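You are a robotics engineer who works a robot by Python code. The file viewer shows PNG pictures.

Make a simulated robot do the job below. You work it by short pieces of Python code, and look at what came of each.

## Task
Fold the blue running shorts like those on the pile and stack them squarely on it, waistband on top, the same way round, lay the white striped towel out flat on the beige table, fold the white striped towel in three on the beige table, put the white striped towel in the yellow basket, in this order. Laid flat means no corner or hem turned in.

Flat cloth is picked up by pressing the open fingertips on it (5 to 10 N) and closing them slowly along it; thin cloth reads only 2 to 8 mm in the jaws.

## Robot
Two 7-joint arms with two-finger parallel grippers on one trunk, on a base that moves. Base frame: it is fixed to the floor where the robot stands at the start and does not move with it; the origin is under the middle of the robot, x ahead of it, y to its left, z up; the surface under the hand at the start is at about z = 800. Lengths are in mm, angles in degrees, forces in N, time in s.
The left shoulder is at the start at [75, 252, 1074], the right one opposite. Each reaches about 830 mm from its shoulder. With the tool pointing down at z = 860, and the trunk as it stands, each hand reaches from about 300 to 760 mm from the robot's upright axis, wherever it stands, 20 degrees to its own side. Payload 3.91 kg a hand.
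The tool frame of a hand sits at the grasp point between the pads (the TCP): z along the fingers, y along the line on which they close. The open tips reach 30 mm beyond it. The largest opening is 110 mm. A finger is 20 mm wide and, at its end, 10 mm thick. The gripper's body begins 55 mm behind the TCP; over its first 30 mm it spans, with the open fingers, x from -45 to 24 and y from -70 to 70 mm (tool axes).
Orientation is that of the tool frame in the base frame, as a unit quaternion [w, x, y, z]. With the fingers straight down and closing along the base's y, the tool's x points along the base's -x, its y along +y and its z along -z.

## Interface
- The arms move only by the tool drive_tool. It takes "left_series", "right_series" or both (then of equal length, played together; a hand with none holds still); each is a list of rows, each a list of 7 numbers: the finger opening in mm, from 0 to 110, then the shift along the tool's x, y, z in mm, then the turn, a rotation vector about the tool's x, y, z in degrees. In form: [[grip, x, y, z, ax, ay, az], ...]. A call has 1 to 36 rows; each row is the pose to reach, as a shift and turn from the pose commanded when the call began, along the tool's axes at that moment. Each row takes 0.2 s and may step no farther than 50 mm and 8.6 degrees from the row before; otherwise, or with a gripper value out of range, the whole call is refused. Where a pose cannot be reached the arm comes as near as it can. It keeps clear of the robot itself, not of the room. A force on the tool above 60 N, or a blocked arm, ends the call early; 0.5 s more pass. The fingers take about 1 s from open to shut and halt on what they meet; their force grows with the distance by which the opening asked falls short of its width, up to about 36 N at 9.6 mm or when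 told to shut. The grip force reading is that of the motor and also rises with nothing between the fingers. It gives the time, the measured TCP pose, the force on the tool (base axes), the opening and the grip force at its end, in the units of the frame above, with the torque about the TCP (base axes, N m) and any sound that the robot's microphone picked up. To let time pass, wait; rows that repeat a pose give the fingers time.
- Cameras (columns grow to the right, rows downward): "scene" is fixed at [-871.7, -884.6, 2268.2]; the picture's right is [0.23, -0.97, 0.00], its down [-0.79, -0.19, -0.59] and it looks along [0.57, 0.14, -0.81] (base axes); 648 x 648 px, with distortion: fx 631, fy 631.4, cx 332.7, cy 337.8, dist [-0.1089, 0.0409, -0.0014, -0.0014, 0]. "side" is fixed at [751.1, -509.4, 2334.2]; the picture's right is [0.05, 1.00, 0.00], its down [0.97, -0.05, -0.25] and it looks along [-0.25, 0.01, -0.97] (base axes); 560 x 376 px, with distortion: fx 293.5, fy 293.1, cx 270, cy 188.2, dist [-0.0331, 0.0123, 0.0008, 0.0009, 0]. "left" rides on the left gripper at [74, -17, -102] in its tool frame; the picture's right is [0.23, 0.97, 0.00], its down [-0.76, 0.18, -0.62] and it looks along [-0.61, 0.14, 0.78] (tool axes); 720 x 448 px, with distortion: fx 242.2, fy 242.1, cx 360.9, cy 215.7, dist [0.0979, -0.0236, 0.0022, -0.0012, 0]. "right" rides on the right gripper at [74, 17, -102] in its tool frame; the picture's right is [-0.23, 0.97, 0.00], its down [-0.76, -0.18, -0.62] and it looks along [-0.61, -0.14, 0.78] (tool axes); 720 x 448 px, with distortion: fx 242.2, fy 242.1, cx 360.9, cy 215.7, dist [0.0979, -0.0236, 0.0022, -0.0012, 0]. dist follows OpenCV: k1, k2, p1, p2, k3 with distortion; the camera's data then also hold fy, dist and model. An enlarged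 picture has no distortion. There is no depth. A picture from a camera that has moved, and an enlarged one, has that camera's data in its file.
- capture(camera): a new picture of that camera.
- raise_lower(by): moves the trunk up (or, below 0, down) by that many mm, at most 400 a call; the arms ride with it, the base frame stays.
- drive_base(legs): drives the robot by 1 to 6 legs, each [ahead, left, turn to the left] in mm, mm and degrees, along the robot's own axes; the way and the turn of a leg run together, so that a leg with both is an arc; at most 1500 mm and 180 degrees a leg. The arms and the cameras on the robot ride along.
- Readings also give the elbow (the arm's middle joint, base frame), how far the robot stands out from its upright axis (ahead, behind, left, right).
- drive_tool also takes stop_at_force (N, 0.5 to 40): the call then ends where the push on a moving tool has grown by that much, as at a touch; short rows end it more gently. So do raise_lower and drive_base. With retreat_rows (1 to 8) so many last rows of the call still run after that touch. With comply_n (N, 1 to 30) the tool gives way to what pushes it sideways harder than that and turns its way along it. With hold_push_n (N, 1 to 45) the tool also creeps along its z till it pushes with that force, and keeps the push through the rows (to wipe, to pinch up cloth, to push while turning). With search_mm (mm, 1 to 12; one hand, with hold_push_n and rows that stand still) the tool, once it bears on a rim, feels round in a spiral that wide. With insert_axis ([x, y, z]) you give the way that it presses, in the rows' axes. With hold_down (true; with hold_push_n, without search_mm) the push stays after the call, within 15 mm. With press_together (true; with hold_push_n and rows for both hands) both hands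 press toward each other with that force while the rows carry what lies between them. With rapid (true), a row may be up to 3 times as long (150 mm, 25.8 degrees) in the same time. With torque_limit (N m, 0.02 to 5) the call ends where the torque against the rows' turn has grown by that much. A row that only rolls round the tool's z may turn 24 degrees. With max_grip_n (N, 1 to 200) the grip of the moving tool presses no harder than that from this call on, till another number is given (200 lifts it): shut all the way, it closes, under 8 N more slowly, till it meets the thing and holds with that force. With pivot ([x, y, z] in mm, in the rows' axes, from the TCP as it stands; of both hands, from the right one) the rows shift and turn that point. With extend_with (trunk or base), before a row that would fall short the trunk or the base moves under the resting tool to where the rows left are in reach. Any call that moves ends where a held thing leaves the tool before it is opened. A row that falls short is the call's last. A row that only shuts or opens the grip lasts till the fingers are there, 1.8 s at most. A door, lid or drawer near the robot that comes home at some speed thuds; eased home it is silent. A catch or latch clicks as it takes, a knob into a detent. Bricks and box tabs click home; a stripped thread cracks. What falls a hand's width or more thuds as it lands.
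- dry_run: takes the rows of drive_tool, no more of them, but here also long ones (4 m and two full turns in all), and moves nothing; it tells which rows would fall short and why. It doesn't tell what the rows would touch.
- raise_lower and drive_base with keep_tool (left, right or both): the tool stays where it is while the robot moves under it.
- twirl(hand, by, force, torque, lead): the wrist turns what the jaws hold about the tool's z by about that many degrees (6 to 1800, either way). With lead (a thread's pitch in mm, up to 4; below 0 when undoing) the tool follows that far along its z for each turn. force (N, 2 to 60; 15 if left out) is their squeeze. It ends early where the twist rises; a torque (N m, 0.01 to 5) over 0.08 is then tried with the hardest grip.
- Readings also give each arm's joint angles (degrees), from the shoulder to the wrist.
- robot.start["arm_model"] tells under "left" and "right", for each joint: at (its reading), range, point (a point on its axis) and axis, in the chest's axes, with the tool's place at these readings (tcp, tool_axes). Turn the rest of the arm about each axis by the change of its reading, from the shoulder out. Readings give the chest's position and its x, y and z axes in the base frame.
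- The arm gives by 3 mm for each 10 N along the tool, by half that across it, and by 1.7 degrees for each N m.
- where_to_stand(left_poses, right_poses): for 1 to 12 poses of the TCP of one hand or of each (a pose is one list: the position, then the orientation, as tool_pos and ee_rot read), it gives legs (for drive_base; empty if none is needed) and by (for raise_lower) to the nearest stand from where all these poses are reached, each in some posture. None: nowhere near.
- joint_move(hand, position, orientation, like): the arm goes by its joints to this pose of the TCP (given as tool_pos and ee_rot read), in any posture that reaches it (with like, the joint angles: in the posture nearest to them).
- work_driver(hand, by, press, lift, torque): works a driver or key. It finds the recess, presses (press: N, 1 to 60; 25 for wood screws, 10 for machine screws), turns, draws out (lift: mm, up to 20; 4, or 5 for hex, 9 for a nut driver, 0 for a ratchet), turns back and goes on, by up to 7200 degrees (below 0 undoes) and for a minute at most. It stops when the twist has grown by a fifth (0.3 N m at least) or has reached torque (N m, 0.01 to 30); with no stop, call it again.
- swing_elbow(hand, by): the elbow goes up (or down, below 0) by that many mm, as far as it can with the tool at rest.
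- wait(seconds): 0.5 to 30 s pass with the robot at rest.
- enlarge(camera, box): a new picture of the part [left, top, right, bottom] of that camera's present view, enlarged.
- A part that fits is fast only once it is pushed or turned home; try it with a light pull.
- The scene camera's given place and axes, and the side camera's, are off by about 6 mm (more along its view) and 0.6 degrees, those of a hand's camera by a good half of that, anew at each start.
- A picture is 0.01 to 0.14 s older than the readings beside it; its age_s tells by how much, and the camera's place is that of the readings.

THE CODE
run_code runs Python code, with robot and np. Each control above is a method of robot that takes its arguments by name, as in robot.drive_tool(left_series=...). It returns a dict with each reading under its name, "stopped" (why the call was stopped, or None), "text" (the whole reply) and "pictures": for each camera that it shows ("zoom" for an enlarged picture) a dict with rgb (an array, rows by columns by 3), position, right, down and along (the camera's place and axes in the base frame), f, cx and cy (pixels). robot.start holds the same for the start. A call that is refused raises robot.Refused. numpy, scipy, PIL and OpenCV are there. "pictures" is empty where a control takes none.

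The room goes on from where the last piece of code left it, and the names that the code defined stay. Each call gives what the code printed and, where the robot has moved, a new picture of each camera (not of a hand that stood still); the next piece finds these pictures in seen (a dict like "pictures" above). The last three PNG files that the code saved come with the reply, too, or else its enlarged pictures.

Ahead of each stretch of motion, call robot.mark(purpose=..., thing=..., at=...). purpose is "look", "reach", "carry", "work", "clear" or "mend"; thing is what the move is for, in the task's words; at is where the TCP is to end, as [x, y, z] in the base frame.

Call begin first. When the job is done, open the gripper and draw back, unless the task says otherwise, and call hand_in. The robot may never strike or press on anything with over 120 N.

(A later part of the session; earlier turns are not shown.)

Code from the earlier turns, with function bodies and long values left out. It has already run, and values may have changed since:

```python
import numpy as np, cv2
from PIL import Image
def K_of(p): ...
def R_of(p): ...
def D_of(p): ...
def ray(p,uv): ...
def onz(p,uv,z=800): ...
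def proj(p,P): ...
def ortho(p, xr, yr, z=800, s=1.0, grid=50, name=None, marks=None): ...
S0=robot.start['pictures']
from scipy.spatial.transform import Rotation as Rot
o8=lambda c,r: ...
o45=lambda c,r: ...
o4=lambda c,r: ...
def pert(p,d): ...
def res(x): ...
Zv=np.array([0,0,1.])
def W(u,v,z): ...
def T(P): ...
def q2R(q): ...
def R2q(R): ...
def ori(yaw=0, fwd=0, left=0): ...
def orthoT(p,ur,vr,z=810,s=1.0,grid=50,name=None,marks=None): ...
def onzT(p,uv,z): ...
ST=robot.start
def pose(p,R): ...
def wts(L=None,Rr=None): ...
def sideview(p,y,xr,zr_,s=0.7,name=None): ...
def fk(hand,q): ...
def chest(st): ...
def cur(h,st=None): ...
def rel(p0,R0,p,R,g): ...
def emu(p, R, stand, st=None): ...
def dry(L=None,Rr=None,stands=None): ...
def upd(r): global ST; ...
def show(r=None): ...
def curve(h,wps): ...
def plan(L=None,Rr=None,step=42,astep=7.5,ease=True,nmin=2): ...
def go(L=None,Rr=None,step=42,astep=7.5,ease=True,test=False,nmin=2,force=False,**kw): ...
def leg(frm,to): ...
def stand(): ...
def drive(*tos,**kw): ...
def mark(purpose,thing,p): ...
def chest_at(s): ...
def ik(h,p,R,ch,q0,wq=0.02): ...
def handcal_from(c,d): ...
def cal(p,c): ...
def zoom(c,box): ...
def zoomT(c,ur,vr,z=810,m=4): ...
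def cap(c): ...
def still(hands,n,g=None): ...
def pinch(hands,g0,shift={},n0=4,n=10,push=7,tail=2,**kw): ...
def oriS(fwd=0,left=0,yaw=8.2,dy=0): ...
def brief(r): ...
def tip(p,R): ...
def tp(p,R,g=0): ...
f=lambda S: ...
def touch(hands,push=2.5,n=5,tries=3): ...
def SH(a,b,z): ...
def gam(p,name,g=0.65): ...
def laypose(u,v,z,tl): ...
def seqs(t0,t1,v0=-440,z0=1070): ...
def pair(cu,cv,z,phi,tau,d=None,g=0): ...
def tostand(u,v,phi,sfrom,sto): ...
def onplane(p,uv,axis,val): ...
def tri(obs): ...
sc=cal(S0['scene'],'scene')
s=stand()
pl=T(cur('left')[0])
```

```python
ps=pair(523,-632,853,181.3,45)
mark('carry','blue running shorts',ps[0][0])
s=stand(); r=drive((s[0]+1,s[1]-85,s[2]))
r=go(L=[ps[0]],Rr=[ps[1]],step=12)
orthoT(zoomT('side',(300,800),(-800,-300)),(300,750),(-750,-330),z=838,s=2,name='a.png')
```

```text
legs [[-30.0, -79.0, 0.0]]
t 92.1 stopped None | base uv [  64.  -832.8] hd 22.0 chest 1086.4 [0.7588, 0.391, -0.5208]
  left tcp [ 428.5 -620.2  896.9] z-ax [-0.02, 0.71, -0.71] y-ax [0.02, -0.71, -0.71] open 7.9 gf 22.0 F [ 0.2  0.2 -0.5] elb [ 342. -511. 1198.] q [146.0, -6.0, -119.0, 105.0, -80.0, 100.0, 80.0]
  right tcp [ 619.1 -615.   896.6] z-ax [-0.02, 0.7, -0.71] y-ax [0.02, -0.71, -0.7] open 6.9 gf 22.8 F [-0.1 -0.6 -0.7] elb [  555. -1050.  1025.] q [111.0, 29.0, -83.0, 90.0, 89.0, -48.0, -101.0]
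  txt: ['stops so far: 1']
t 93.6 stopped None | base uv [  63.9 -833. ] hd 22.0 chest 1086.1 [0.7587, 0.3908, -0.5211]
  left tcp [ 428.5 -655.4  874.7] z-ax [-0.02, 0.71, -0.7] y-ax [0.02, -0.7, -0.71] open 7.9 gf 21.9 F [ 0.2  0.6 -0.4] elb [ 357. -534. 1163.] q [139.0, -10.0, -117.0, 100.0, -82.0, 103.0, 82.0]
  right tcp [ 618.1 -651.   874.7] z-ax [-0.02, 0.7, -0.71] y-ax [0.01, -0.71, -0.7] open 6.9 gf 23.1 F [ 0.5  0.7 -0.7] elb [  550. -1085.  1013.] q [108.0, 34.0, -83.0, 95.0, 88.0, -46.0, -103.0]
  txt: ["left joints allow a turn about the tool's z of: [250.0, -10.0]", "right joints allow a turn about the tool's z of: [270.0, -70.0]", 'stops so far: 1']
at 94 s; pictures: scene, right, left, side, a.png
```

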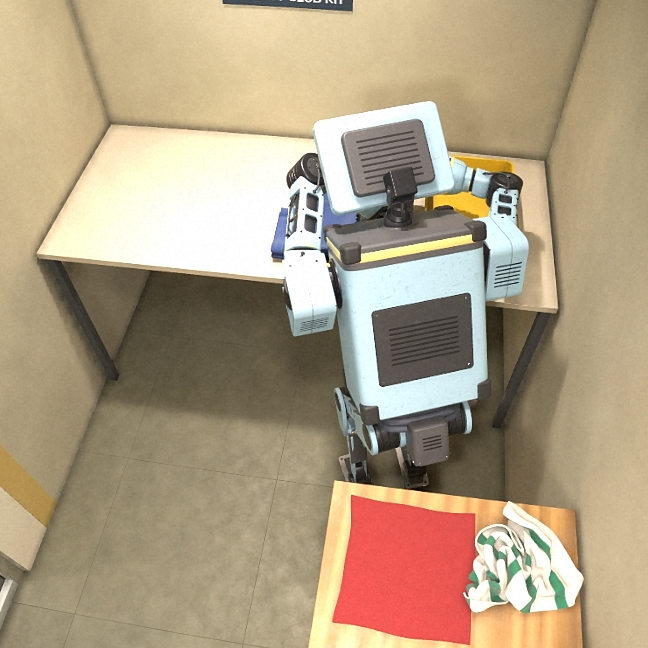

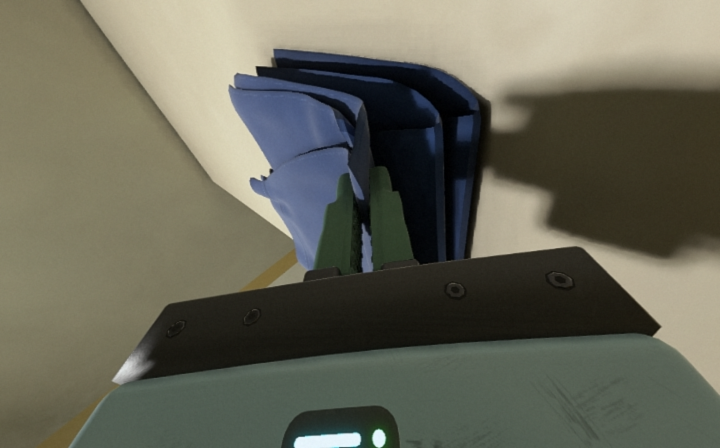

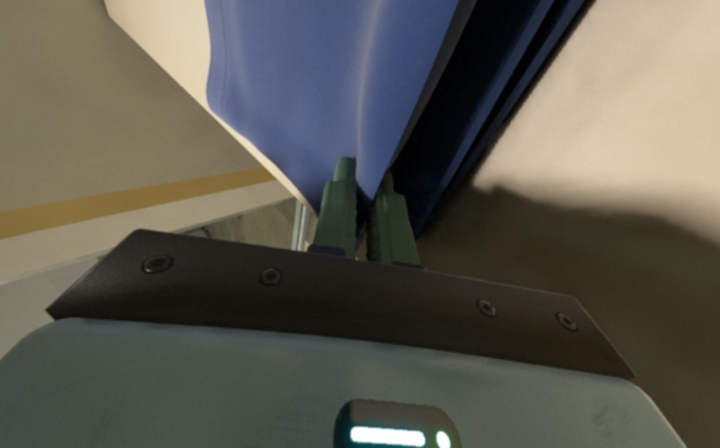

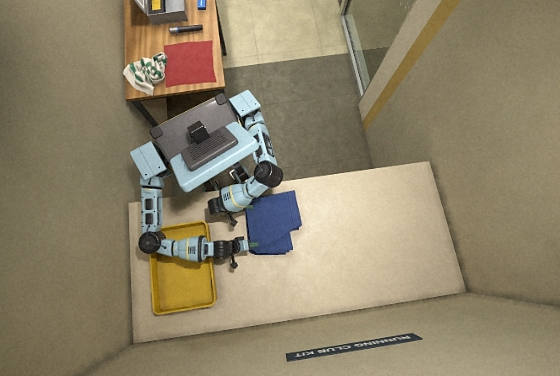

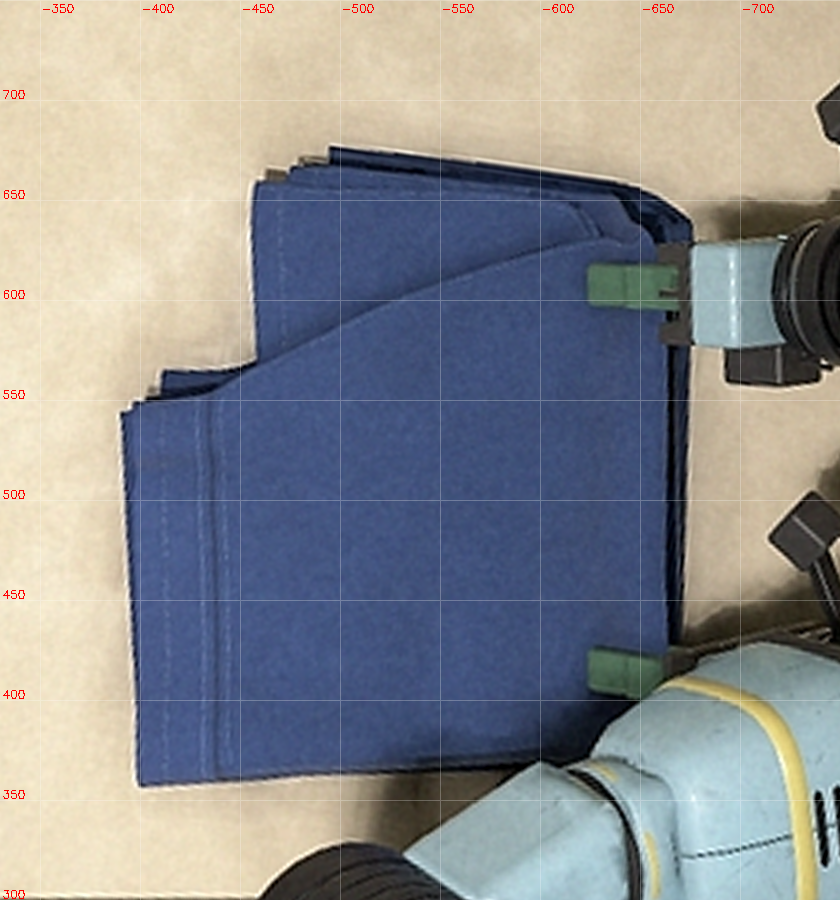

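```python
ps=[pair(523,-636,849,180.8,45),pair(523,-636,849,180.8,45,g=14),pair(523,-638,850,180.8,45,g=26),pair(523,-676,884,180.8,43,g=30),pair(523,-690,940,180.8,30,g=40)]
mark('clear','blue running shorts',ps[-1][0][0])
r=go(L=[p[0] for p in ps],Rr=[p[1] for p in ps],step=12,astep=5)
orthoT(zoomT('side',(300,800),(-800,-300)),(300,750),(-750,-330),z=838,s=2,name='a.png')
```

```text
t 96.6 stopped None | base uv [  63.9 -833. ] hd 22.0 chest 1085.9 [0.7587, 0.3909, -0.5212]
  left tcp [ 428.3 -706.   966.1] z-ax [-0.0, 0.5, -0.87] y-ax [0.01, -0.87, -0.5] open 41.2 gf 0.1 F [-0.2  0.3  0.1] elb [ 336. -518. 1213.] q [147.0, -6.0, -102.0, 100.0, -72.0, 101.0, 78.0]
  right tcp [ 617.5 -703.6  965.5] z-ax [-0.01, 0.5, -0.87] y-ax [0.01, -0.87, -0.5] open 40.6 gf 0.0 F [ 0.3 -0.9 -0.5] elb [  554. -1097.  1087.] q [123.0, 37.0, -83.0, 98.0, 96.0, -68.0, -98.0]
  txt: ["left joints allow a turn about the tool's z of: [250.0, -100.0]", "right joints allow a turn about the tool's z of: [270.0, -70.0]", 'stops so far: 1']
at 97 s; pictures: scene, right, left, side, a.png
```

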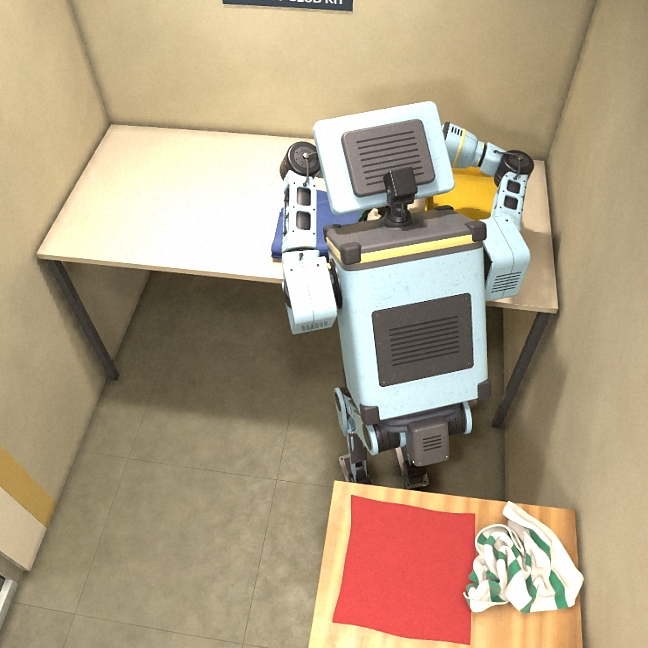

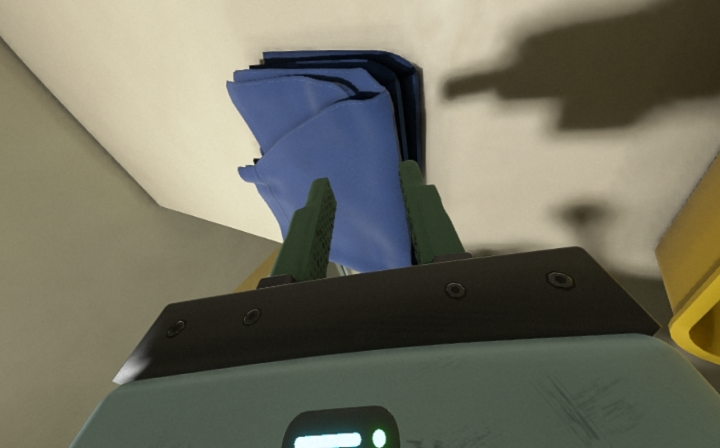

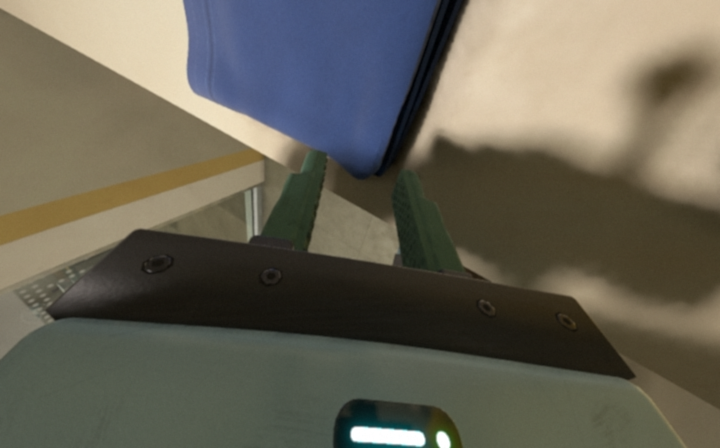

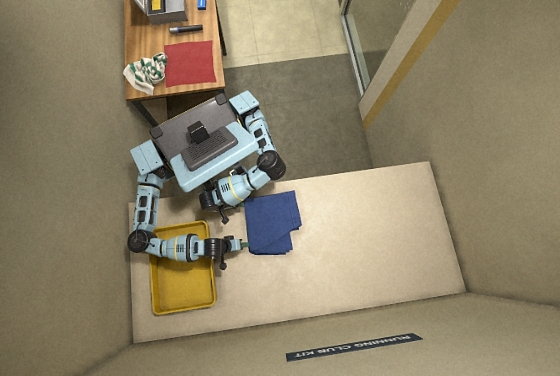

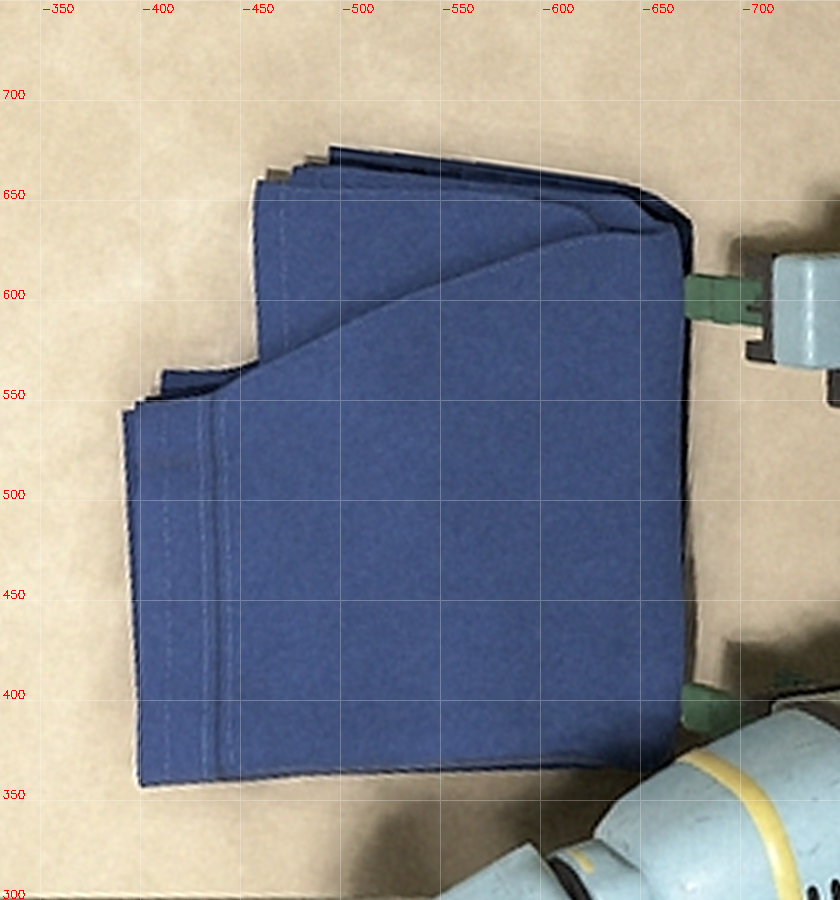

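```python
tsc=zoom('scene',[458,495,588,625]); tsd=zoom('side',[118,46,172,100])
def up(p,name,k=1.6,g=1.6):
    im=(255*(p['rgb']/255.)**g).astype(np.uint8); Image.fromarray(im).resize((int(im.shape[1]*k),int(im.shape[0]*k)),Image.LANCZOS).save(name)
up(tsc,'a.png',1.6,2.0); up(tsd,'b.png',2,1.1)
orthoT(tsd,(-700,-300),(-1350,-950),z=825,s=2.2,name='c.png')
```

```text
at 97 s; pictures: a.png, b.png, c.png
```

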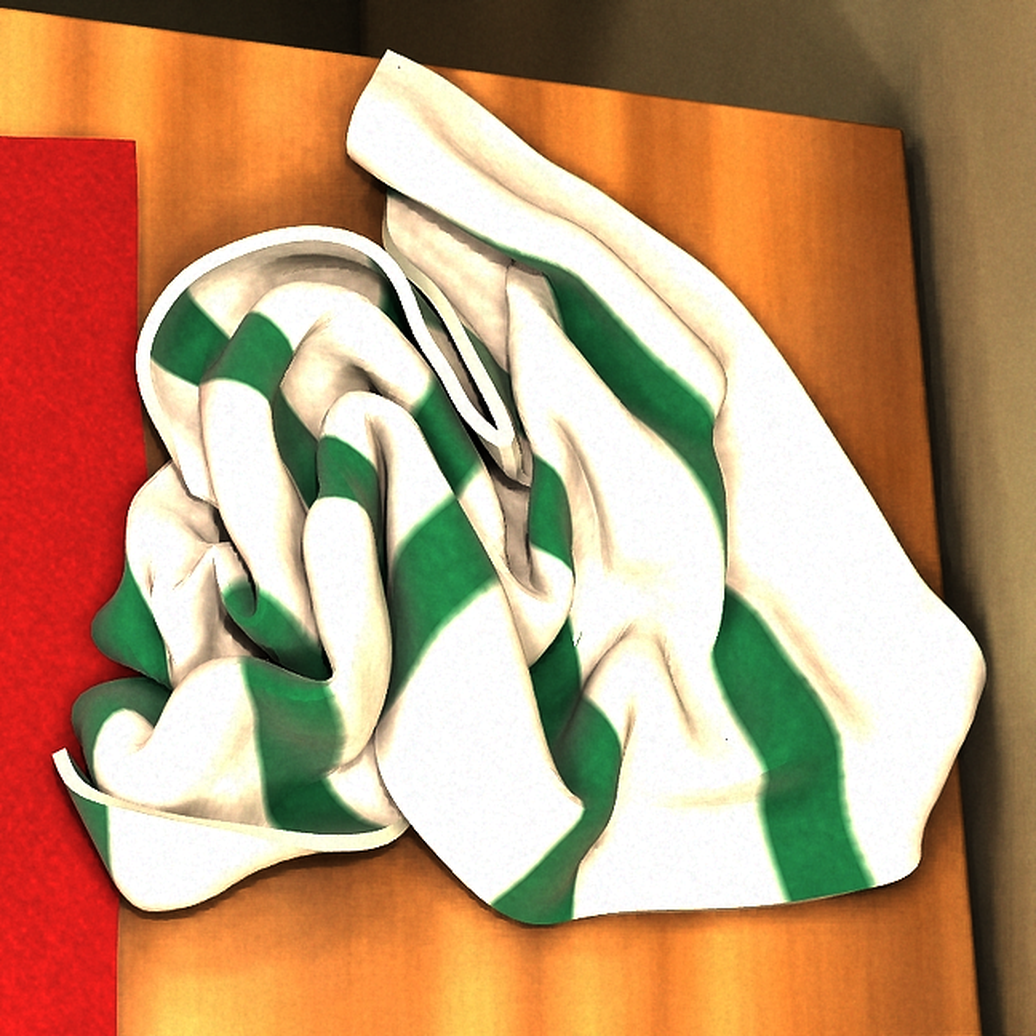

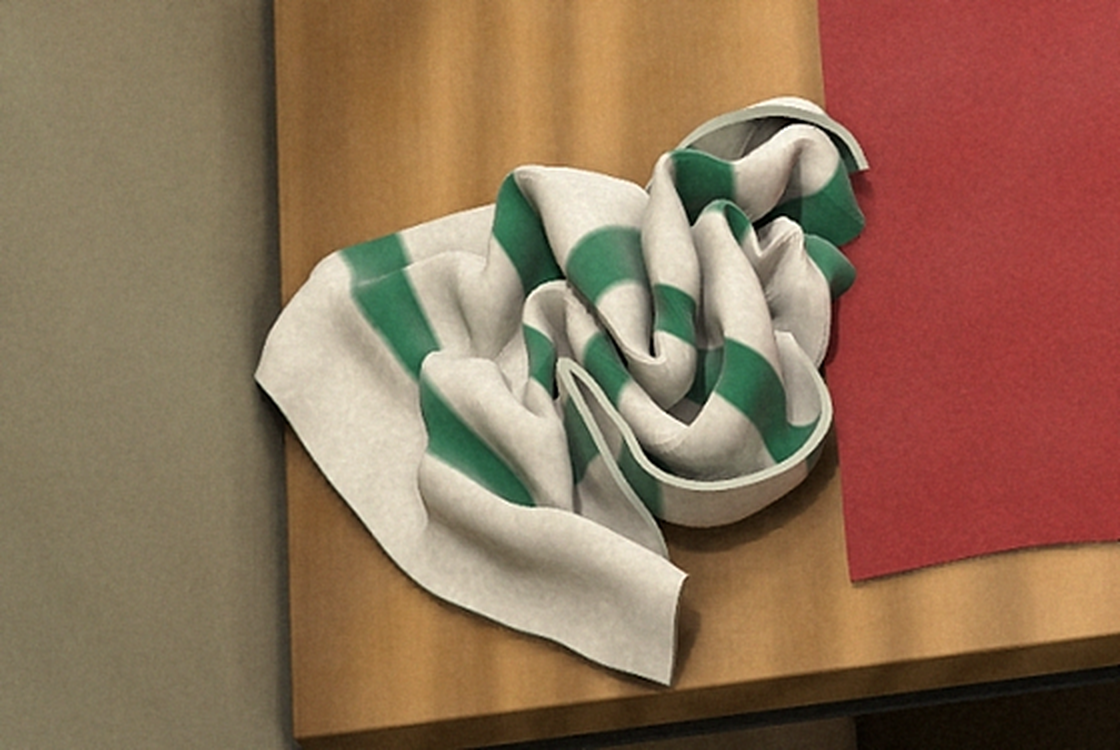

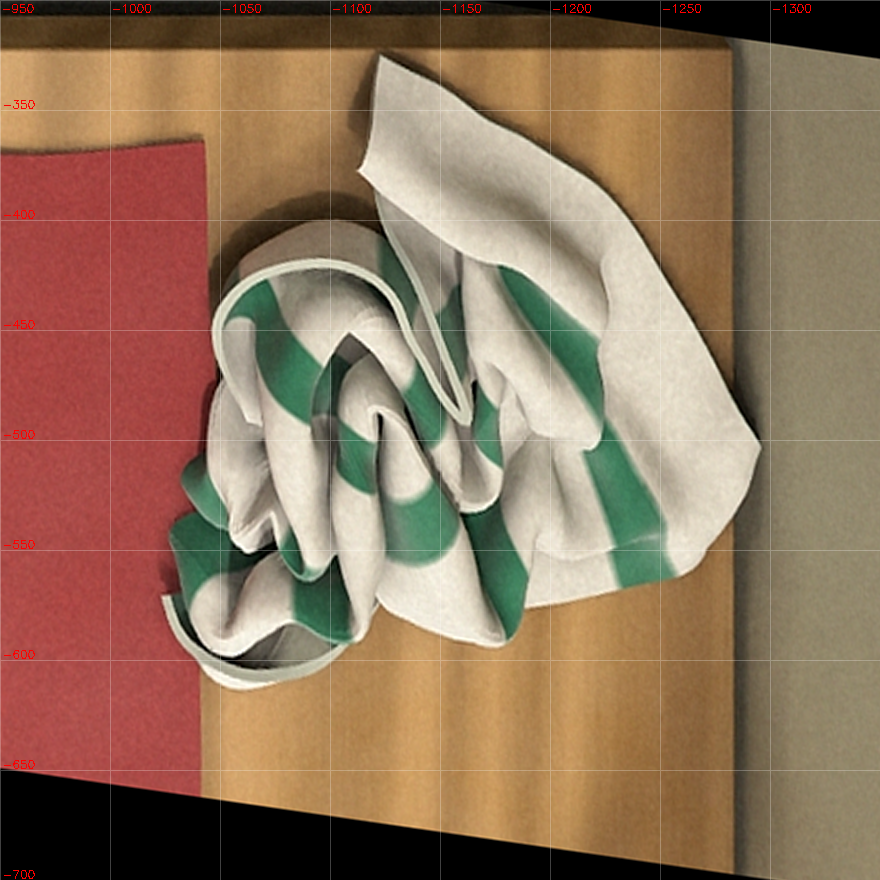

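```python
pts={'A':((388,50),(669,685)),'A2':((347,150),(688,574)),'B':((986,672),(255,375)),'Bk':((918,872),(330,254)),'str1_out':((872,886),(340,251)),'str1_in':((787,900),(399,233)),
'mid':((725,290),(415,585)),'C':((58,752),(866,168)),'D':((205,500),(783,333)),'loop':((500,440),(566,362)),'peak':((583,808),(515,170)),'tc':((902,128),(296,740)),'red':((135,141),(852,581)),'s1':((713,415),(422,450))}
for k,(a,b) in pts.items():
    X,e=tri([(tsc,np.array(a)/1.6),(tsd,np.array(b)/2)]); print(k,X.round(),e)
zw=zoom('side',[110,0,260,150]); up(zw,'a.png',1.6,0.9)
```

```text
A [ -334. -1128.   811.] [0.7, 0.7]
A2 [ -376. -1112.   827.] [0.4, 0.4]
B [ -507. -1298.   821.] [0.5, 0.5]
Bk [ -567. -1269.   819.] [4.8, 4.8]
str1_out [ -570. -1262.   814.] [0.3, 0.3]
str1_in [ -577. -1237.   812.] [1.0, 1.0]
mid [ -398. -1233.   812.] [1.5, 1.5]
C [ -570. -1025.   826.] [1.2, 1.2]
D [ -491. -1067.   826.] [1.8, 1.8]
loop [ -469. -1150.   852.] [0.5, 0.5]
peak [ -570. -1170.   850.] [1.1, 1.1]
tc [ -335. -1292.   805.] [0.8, 0.8]
red [ -375. -1048.   809.] [1.1, 1.1]
s1 [ -447. -1219.   836.] [0.4, 0.4]
at 97 s; pictures: a.png
```

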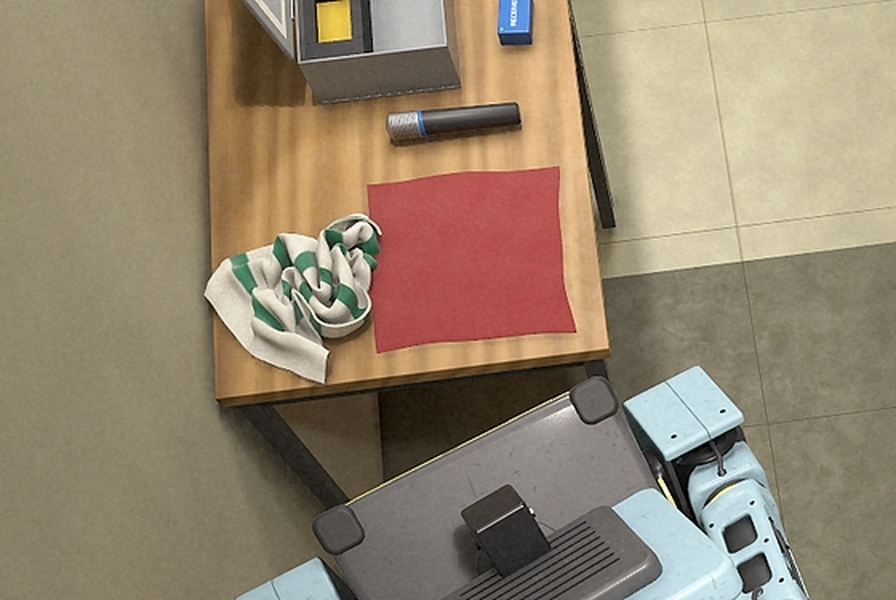

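```python
def oriY(yaw,fwd=0,left=0): return Rot.from_euler('z',yaw,degrees=True)*ori(0,fwd,left)
LA_=lambda z:tp(W(-362,-1149,z),oriY(-32,0)); RB_=lambda z:tp(W(-486,-1264,z),oriY(-72,30))
for s in[(-80,-690,-105),(-70,-720,-115),(-60,-760,-125),(-90,-660,-100),(-600,-560,-72)]:
    mid=(W(*(np.array(s[:2])+500*np.array([np.cos(np.radians(s[2])),np.sin(np.radians(s[2]))])+60*np.array([-np.sin(np.radians(s[2])),np.cos(np.radians(s[2]))])),980),oriY(s[2]+90))
    midr=(W(*(np.array(s[:2])+580*np.array([np.cos(np.radians(s[2])),np.sin(np.radians(s[2]))])-160*np.array([-np.sin(np.radians(s[2])),np.cos(np.radians(s[2]))])),980),oriY(s[2]+90,15))
    L=[mid]+f([LA_(900),LA_(804),tp(W(-350,-1110,1050),oriY(-55,25))]); Rr=[midr]+f([RB_(900),RB_(804),tp(W(-490,-1205,1050),oriY(-55,35))])
    print(s,brief(dry(L,Rr,[s]*4)))
```

```text
(-80, -690, -105) [('left', 'row 2, 3, 4 ', "row 2: the arm would meet the robot's body; short by 23.0 mm and 2.0 degrees")]
(-70, -720, -115) [('left', 'row 4 ', "row 4: the arm would meet the robot's body; short by 103.0 mm and 15.0 degrees")]
(-60, -760, -125) OK
(-90, -660, -100) [('left', 'row 2, 3, 4 ', "row 2: the arm would meet the robot's body; short by 57.0 mm and 5.0 degrees")]
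(-600, -560, -72) OK
at 97 s; pictures: scene, side
```

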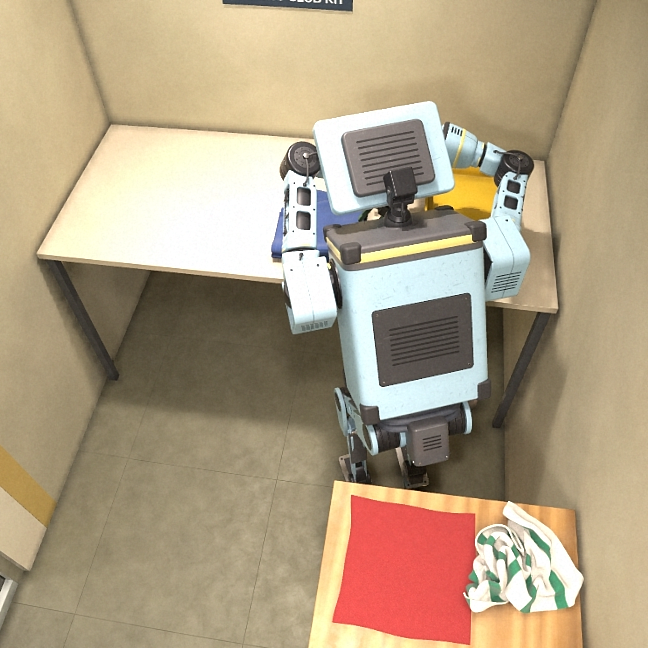

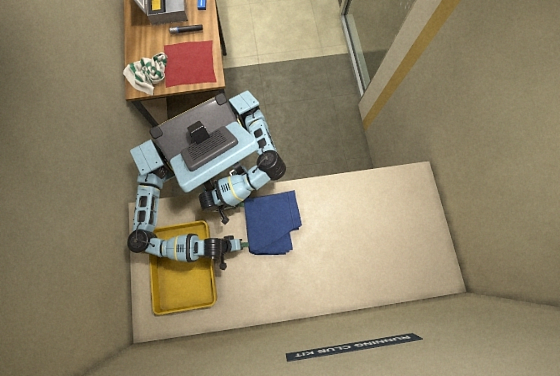

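```python
sT=(-600,-558,-72)
mark('reach','white striped towel',LA_(900)[0])
r=drive((62,-560,15),(-90,-370,-50),(-540,-380,-72),sT)
```

```text
legs [[85.0, 260.0, -7.0], [-213.0, 143.0, -65.0], [-211.0, -401.0, -22.0], [151.0, -112.0, 0.0]]
t 107.6 stopped None | base uv [-607.6 -541.1] hd -74.0 chest 1086.0 [0.3105, -0.7947, -0.5215]
  left tcp [-517.3 -917.2  965.5] z-ax [0.49, -0.05, -0.87] y-ax [-0.86, 0.08, -0.5] open 41.2 gf 0.0 F [ 0.2 -0.1  0.2] elb [-320. -844. 1213.] q [147.0, -6.0, -102.0, 100.0, -72.0, 101.0, 78.0]
  right tcp [ -535.  -1105.1   965.4] z-ax [0.5, -0.05, -0.86] y-ax [-0.86, 0.08, -0.5] open 40.6 gf 0.1 F [-0.3  0.2 -0.5] elb [ -921. -1001.  1087.] q [123.0, 37.0, -83.0, 98.0, 96.0, -68.0, -98.0]
  txt: ['stops so far: 1']
at 108 s; pictures: scene, right, left, side
```

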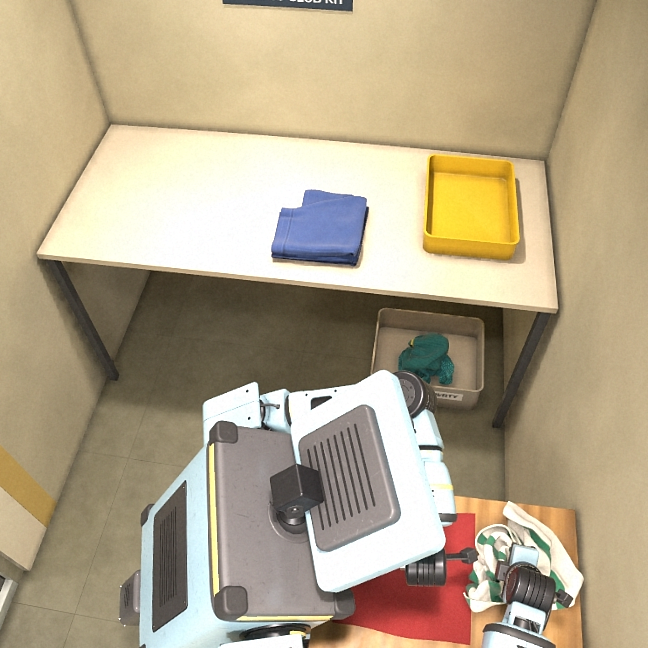

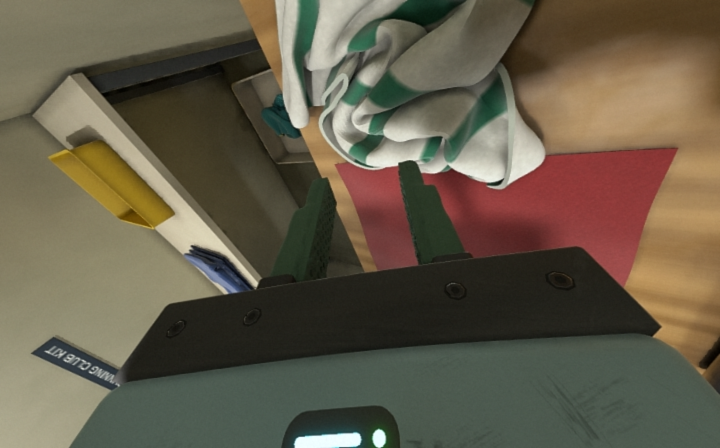

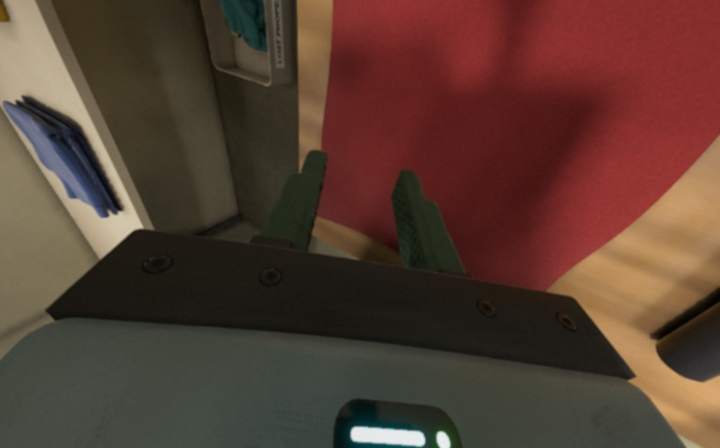

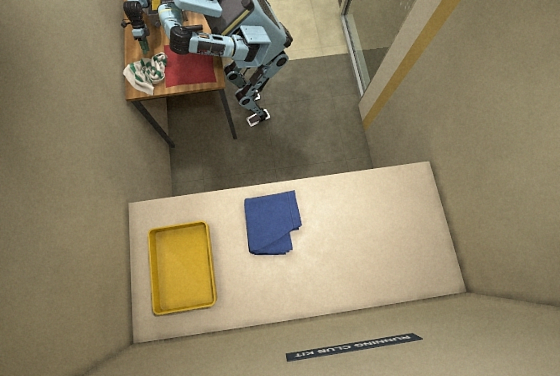

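```python
mark('reach','white striped towel',LA_(885)[0])
Lw=[(W(-440,-1020,975),oriY(30,0,12),42),(LA_(890)[0],LA_(890)[1],42)]
Rw=[(W(-550,-1170,975),oriY(5,10,14),42),(RB_(885)[0]+W(0,8,0),RB_(885)[1],42)]
r=go(L=Lw,Rr=Rw,step=35,astep=8)
gam(zoom('right',[160,0,560,260]),'a.png',0.9); gam(zoom('left',[160,0,560,260]),'b.png',0.9)
a=zoom('side',[110,0,260,110]); gam(a,'c.png',0.9)
```

```text
t 112.7 stopped None | base uv [-607.7 -541.5] hd -74.0 chest 1086.1 [0.3106, -0.795, -0.5211]
  left tcp [ -362.1 -1148.9   920.3] z-ax [0.0, -0.0, -1.0] y-ax [0.53, 0.85, -0.0] open 41.2 gf 0.0 F [0.3 0.1 0.2] elb [-250. -861. 1097.] q [125.0, 6.0, -91.0, 48.0, -87.0, 92.0, -95.0]
  right tcp [ -490.9 -1241.9   911.4] z-ax [0.15, -0.48, -0.87] y-ax [0.95, 0.31, -0.01] open 40.6 gf 0.1 F [-0.4  0.  -0.6] elb [ -791. -1010.  1118.] q [130.0, 14.0, -106.0, 68.0, 77.0, -63.0, 58.0]
  txt: ["left joints allow a turn about the tool's z of: [70.0, -270.0]", "right joints allow a turn about the tool's z of: [120.0, -230.0]", 'stops so far: 1']
at 113 s; pictures: scene, right, left, side, a.png, b.png, c.png
```

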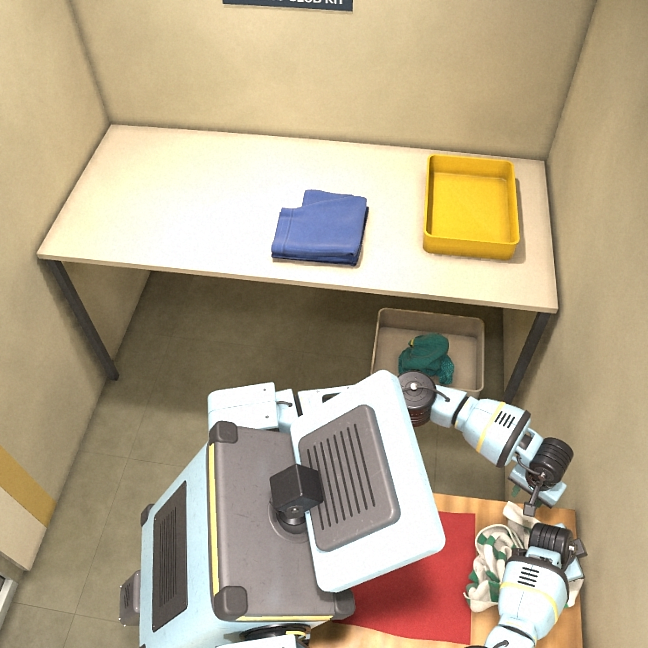

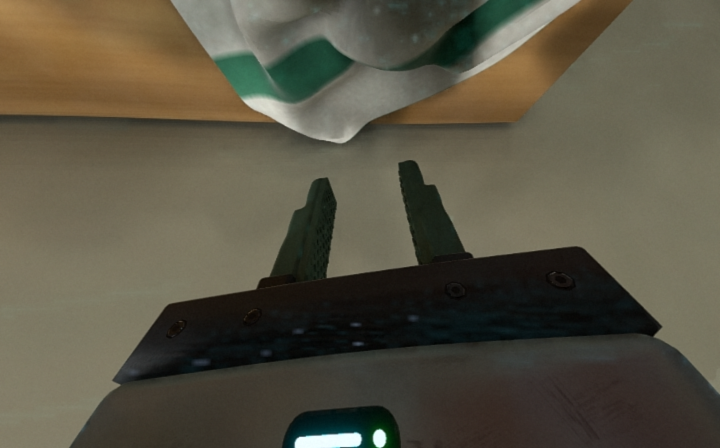

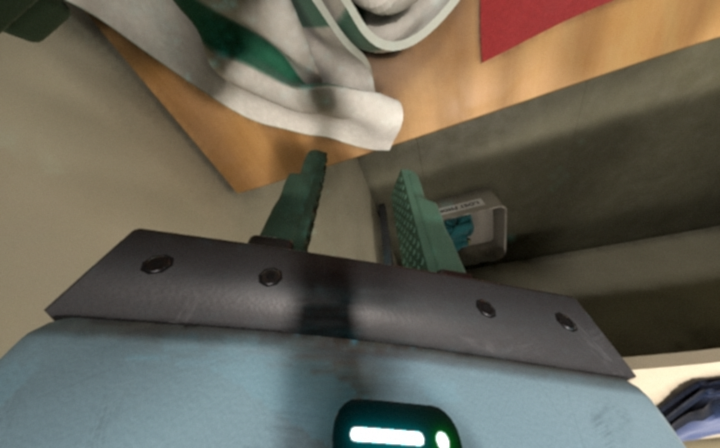

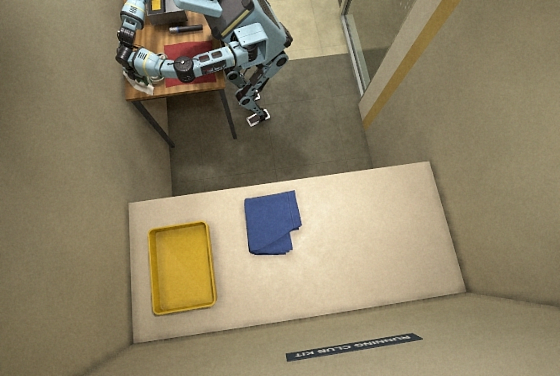

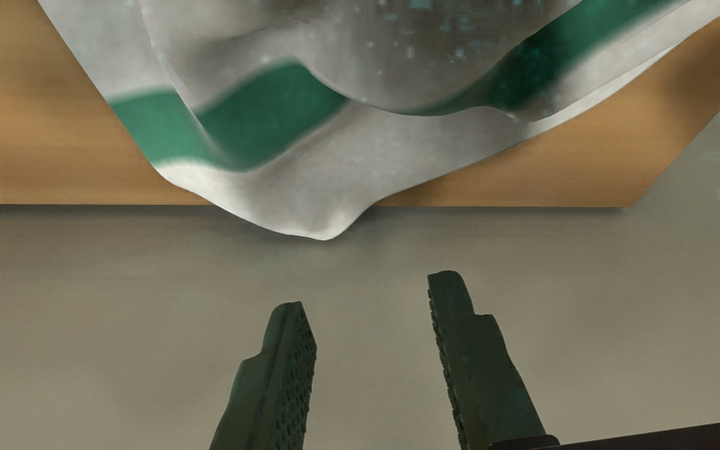

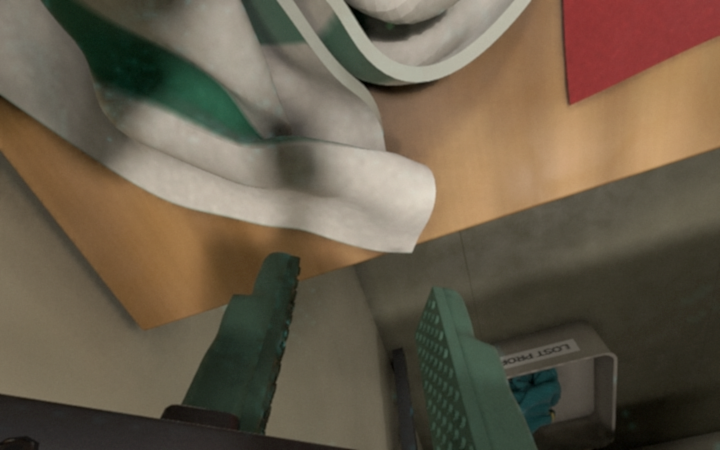

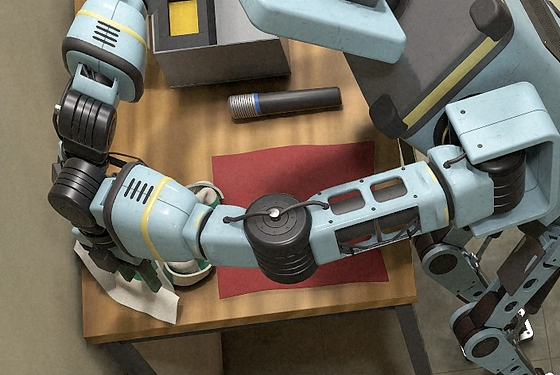

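```python
orthoT(cap('right'),(-620,-300),(-1340,-1120),z=806,s=3,grid=20,name='a.png')
orthoT(cap('left'),(-520,-300),(-1320,-1040),z=806,s=3,grid=20,name='b.png')
```

```text
at 113 s; pictures: a.png, b.png
```

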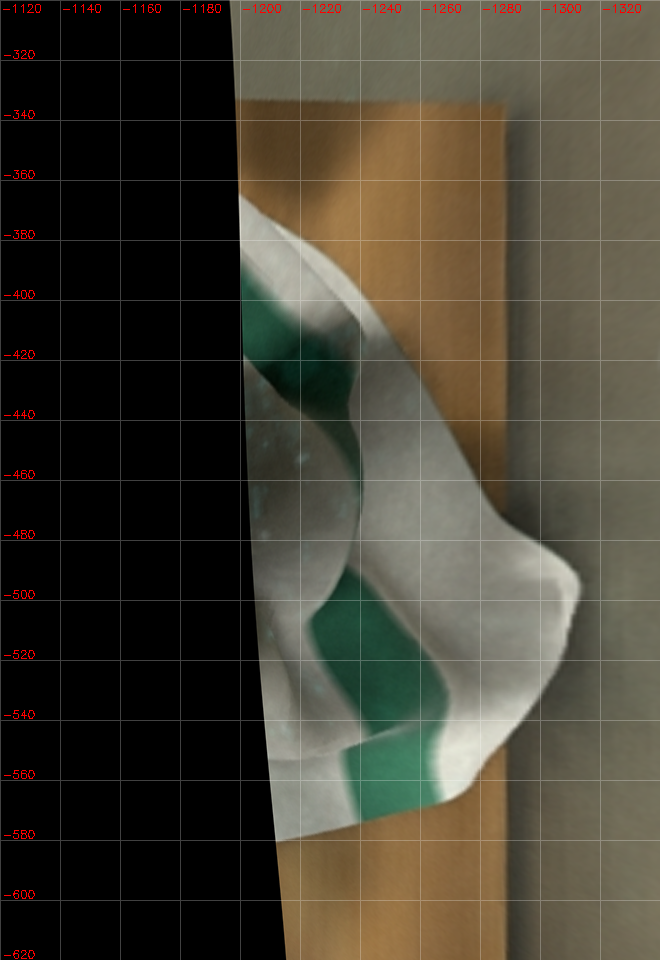

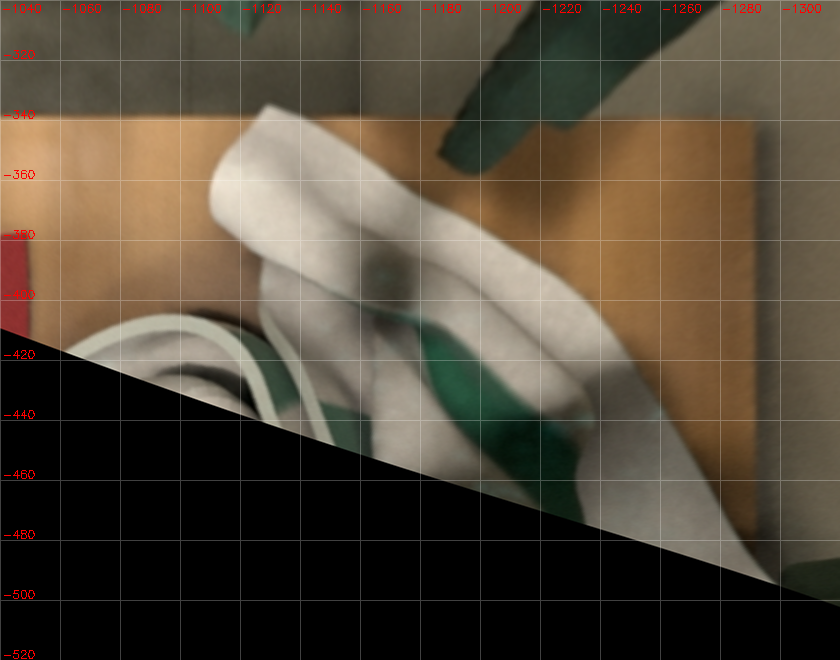

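```python
Lg=tp(W(-365.5,-1152,813),oriY(-32,0),44)
mark('reach','white striped towel',Lg[0]-10*Zv)
r=go(L=[Lg],step=25)
r=pinch(['left'],44,{'left':-1},n0=7,n=7,push=7)
gam(zoom('left',[240,60,480,240]),'a.png',0.9)
```

```text
t 114.1 stopped None | base uv [-607.7 -541.5] hd -74.0 chest 1086.2 [0.3106, -0.795, -0.5211]
  left tcp [ -366.2 -1151.2   842.7] z-ax [0.0, -0.0, -1.0] y-ax [0.53, 0.85, -0.0] open 44.2 gf 0.1 F [ 0.4 -0.   0.7] elb [-257. -863. 1057.] q [118.0, 4.0, -93.0, 47.0, -90.0, 85.0, -95.0]
  right tcp [ -490.7 -1241.6   911.6] z-ax [0.15, -0.48, -0.87] y-ax [0.95, 0.31, -0.01] open 40.6 gf 0.0 F [-0.3  0.  -0.4] elb [ -791. -1010.  1118.] q [130.0, 14.0, -106.0, 68.0, 77.0, -63.0, 58.0]
  txt: ["left joints allow a turn about the tool's z of: [70.0, -270.0]", 'stops so far: 1']
t 122.2 stopped None | base uv [-607.7 -541.5] hd -74.0 chest 1086.2 [0.3106, -0.7953, -0.5206]
  left tcp [ -375.5 -1167.8   836.4] z-ax [-0.0, -0.0, -1.0] y-ax [0.53, 0.85, -0.0] open 7.3 gf 3.7 F [2.  1.6 7.3] elb [-295. -871. 1052.] q [118.0, -2.0, -93.0, 34.0, -90.0, 85.0, -101.0]
  right tcp [ -490.7 -1241.1   912. ] z-ax [0.15, -0.47, -0.87] y-ax [0.95, 0.31, -0.0] open 40.6 gf 0.1 F [-0.6 -0.3 -0.7] elb [ -791. -1010.  1118.] q [130.0, 14.0, -106.0, 68.0, 77.0, -63.0, 58.0]
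  txt: ["left joints allow a turn about the tool's z of: [70.0, -270.0]", 'stops so far: 1']
at 122 s; pictures: scene, left, side, a.png
```

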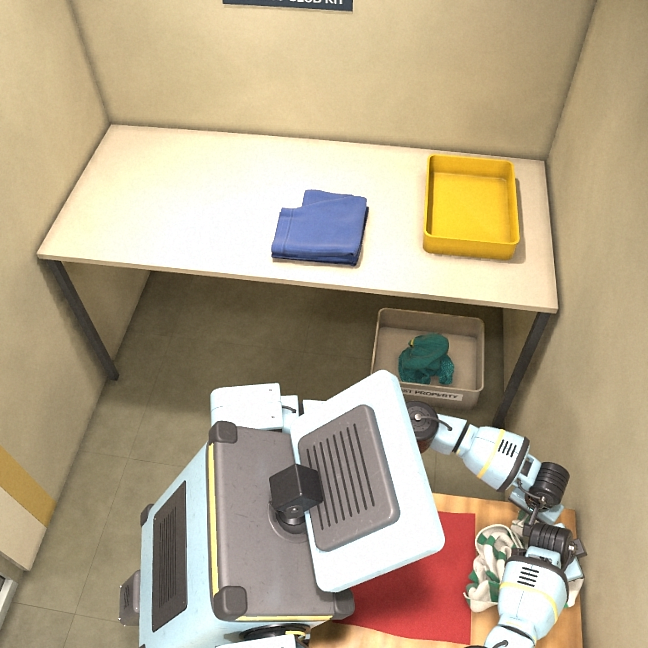

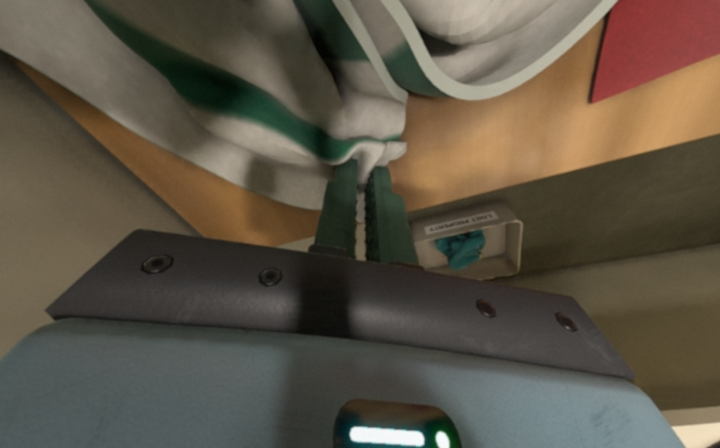

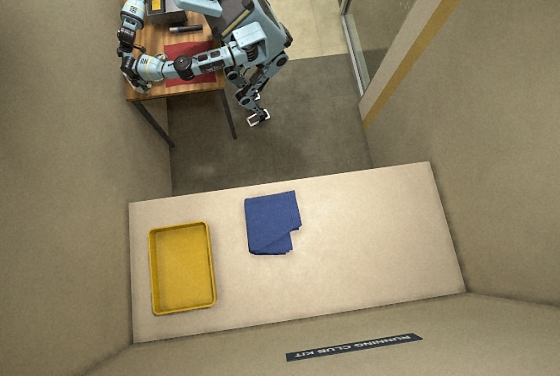

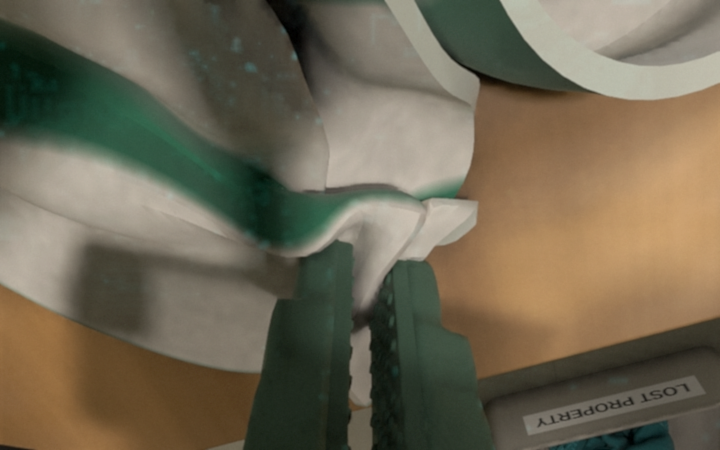

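```python
Lp=tp(W(-308,-1100,838),oriY(-40,0),0)
mark('work','white striped towel',Lp[0])
r=go(L=[tp(W(-368,-1160,826),oriY(-33,0),0),Lp],step=18)
orthoT(cap('right'),(-620,-300),(-1340,-1120),z=806,s=3,grid=20,name='a.png')
gam(zoom('scene',[458,475,598,625]),'b.png',1.5)
```

```text
t 124.2 stopped None | base uv [-607.7 -541.5] hd -74.0 chest 1086.1 [0.3105, -0.7951, -0.5211]
  left tcp [ -308.4 -1100.5   865.2] z-ax [-0.0, -0.0, -1.0] y-ax [0.64, 0.77, -0.0] open 4.0 gf 36.3 F [0.1 0.1 0.4] elb [-168. -825. 1070.] q [121.0, 21.0, -92.0, 69.0, -90.0, 87.0, -98.0]
  right tcp [ -490.8 -1241.6   911.7] z-ax [0.15, -0.48, -0.87] y-ax [0.95, 0.31, -0.01] open 40.6 gf 0.1 F [-0.4 -0.2 -0.6] elb [ -791. -1010.  1118.] q [130.0, 14.0, -106.0, 68.0, 77.0, -63.0, 58.0]
  txt: ["left joints allow a turn about the tool's z of: [70.0, -270.0]", 'stops so far: 1']
at 124 s; pictures: scene, left, side, a.png, b.png
```

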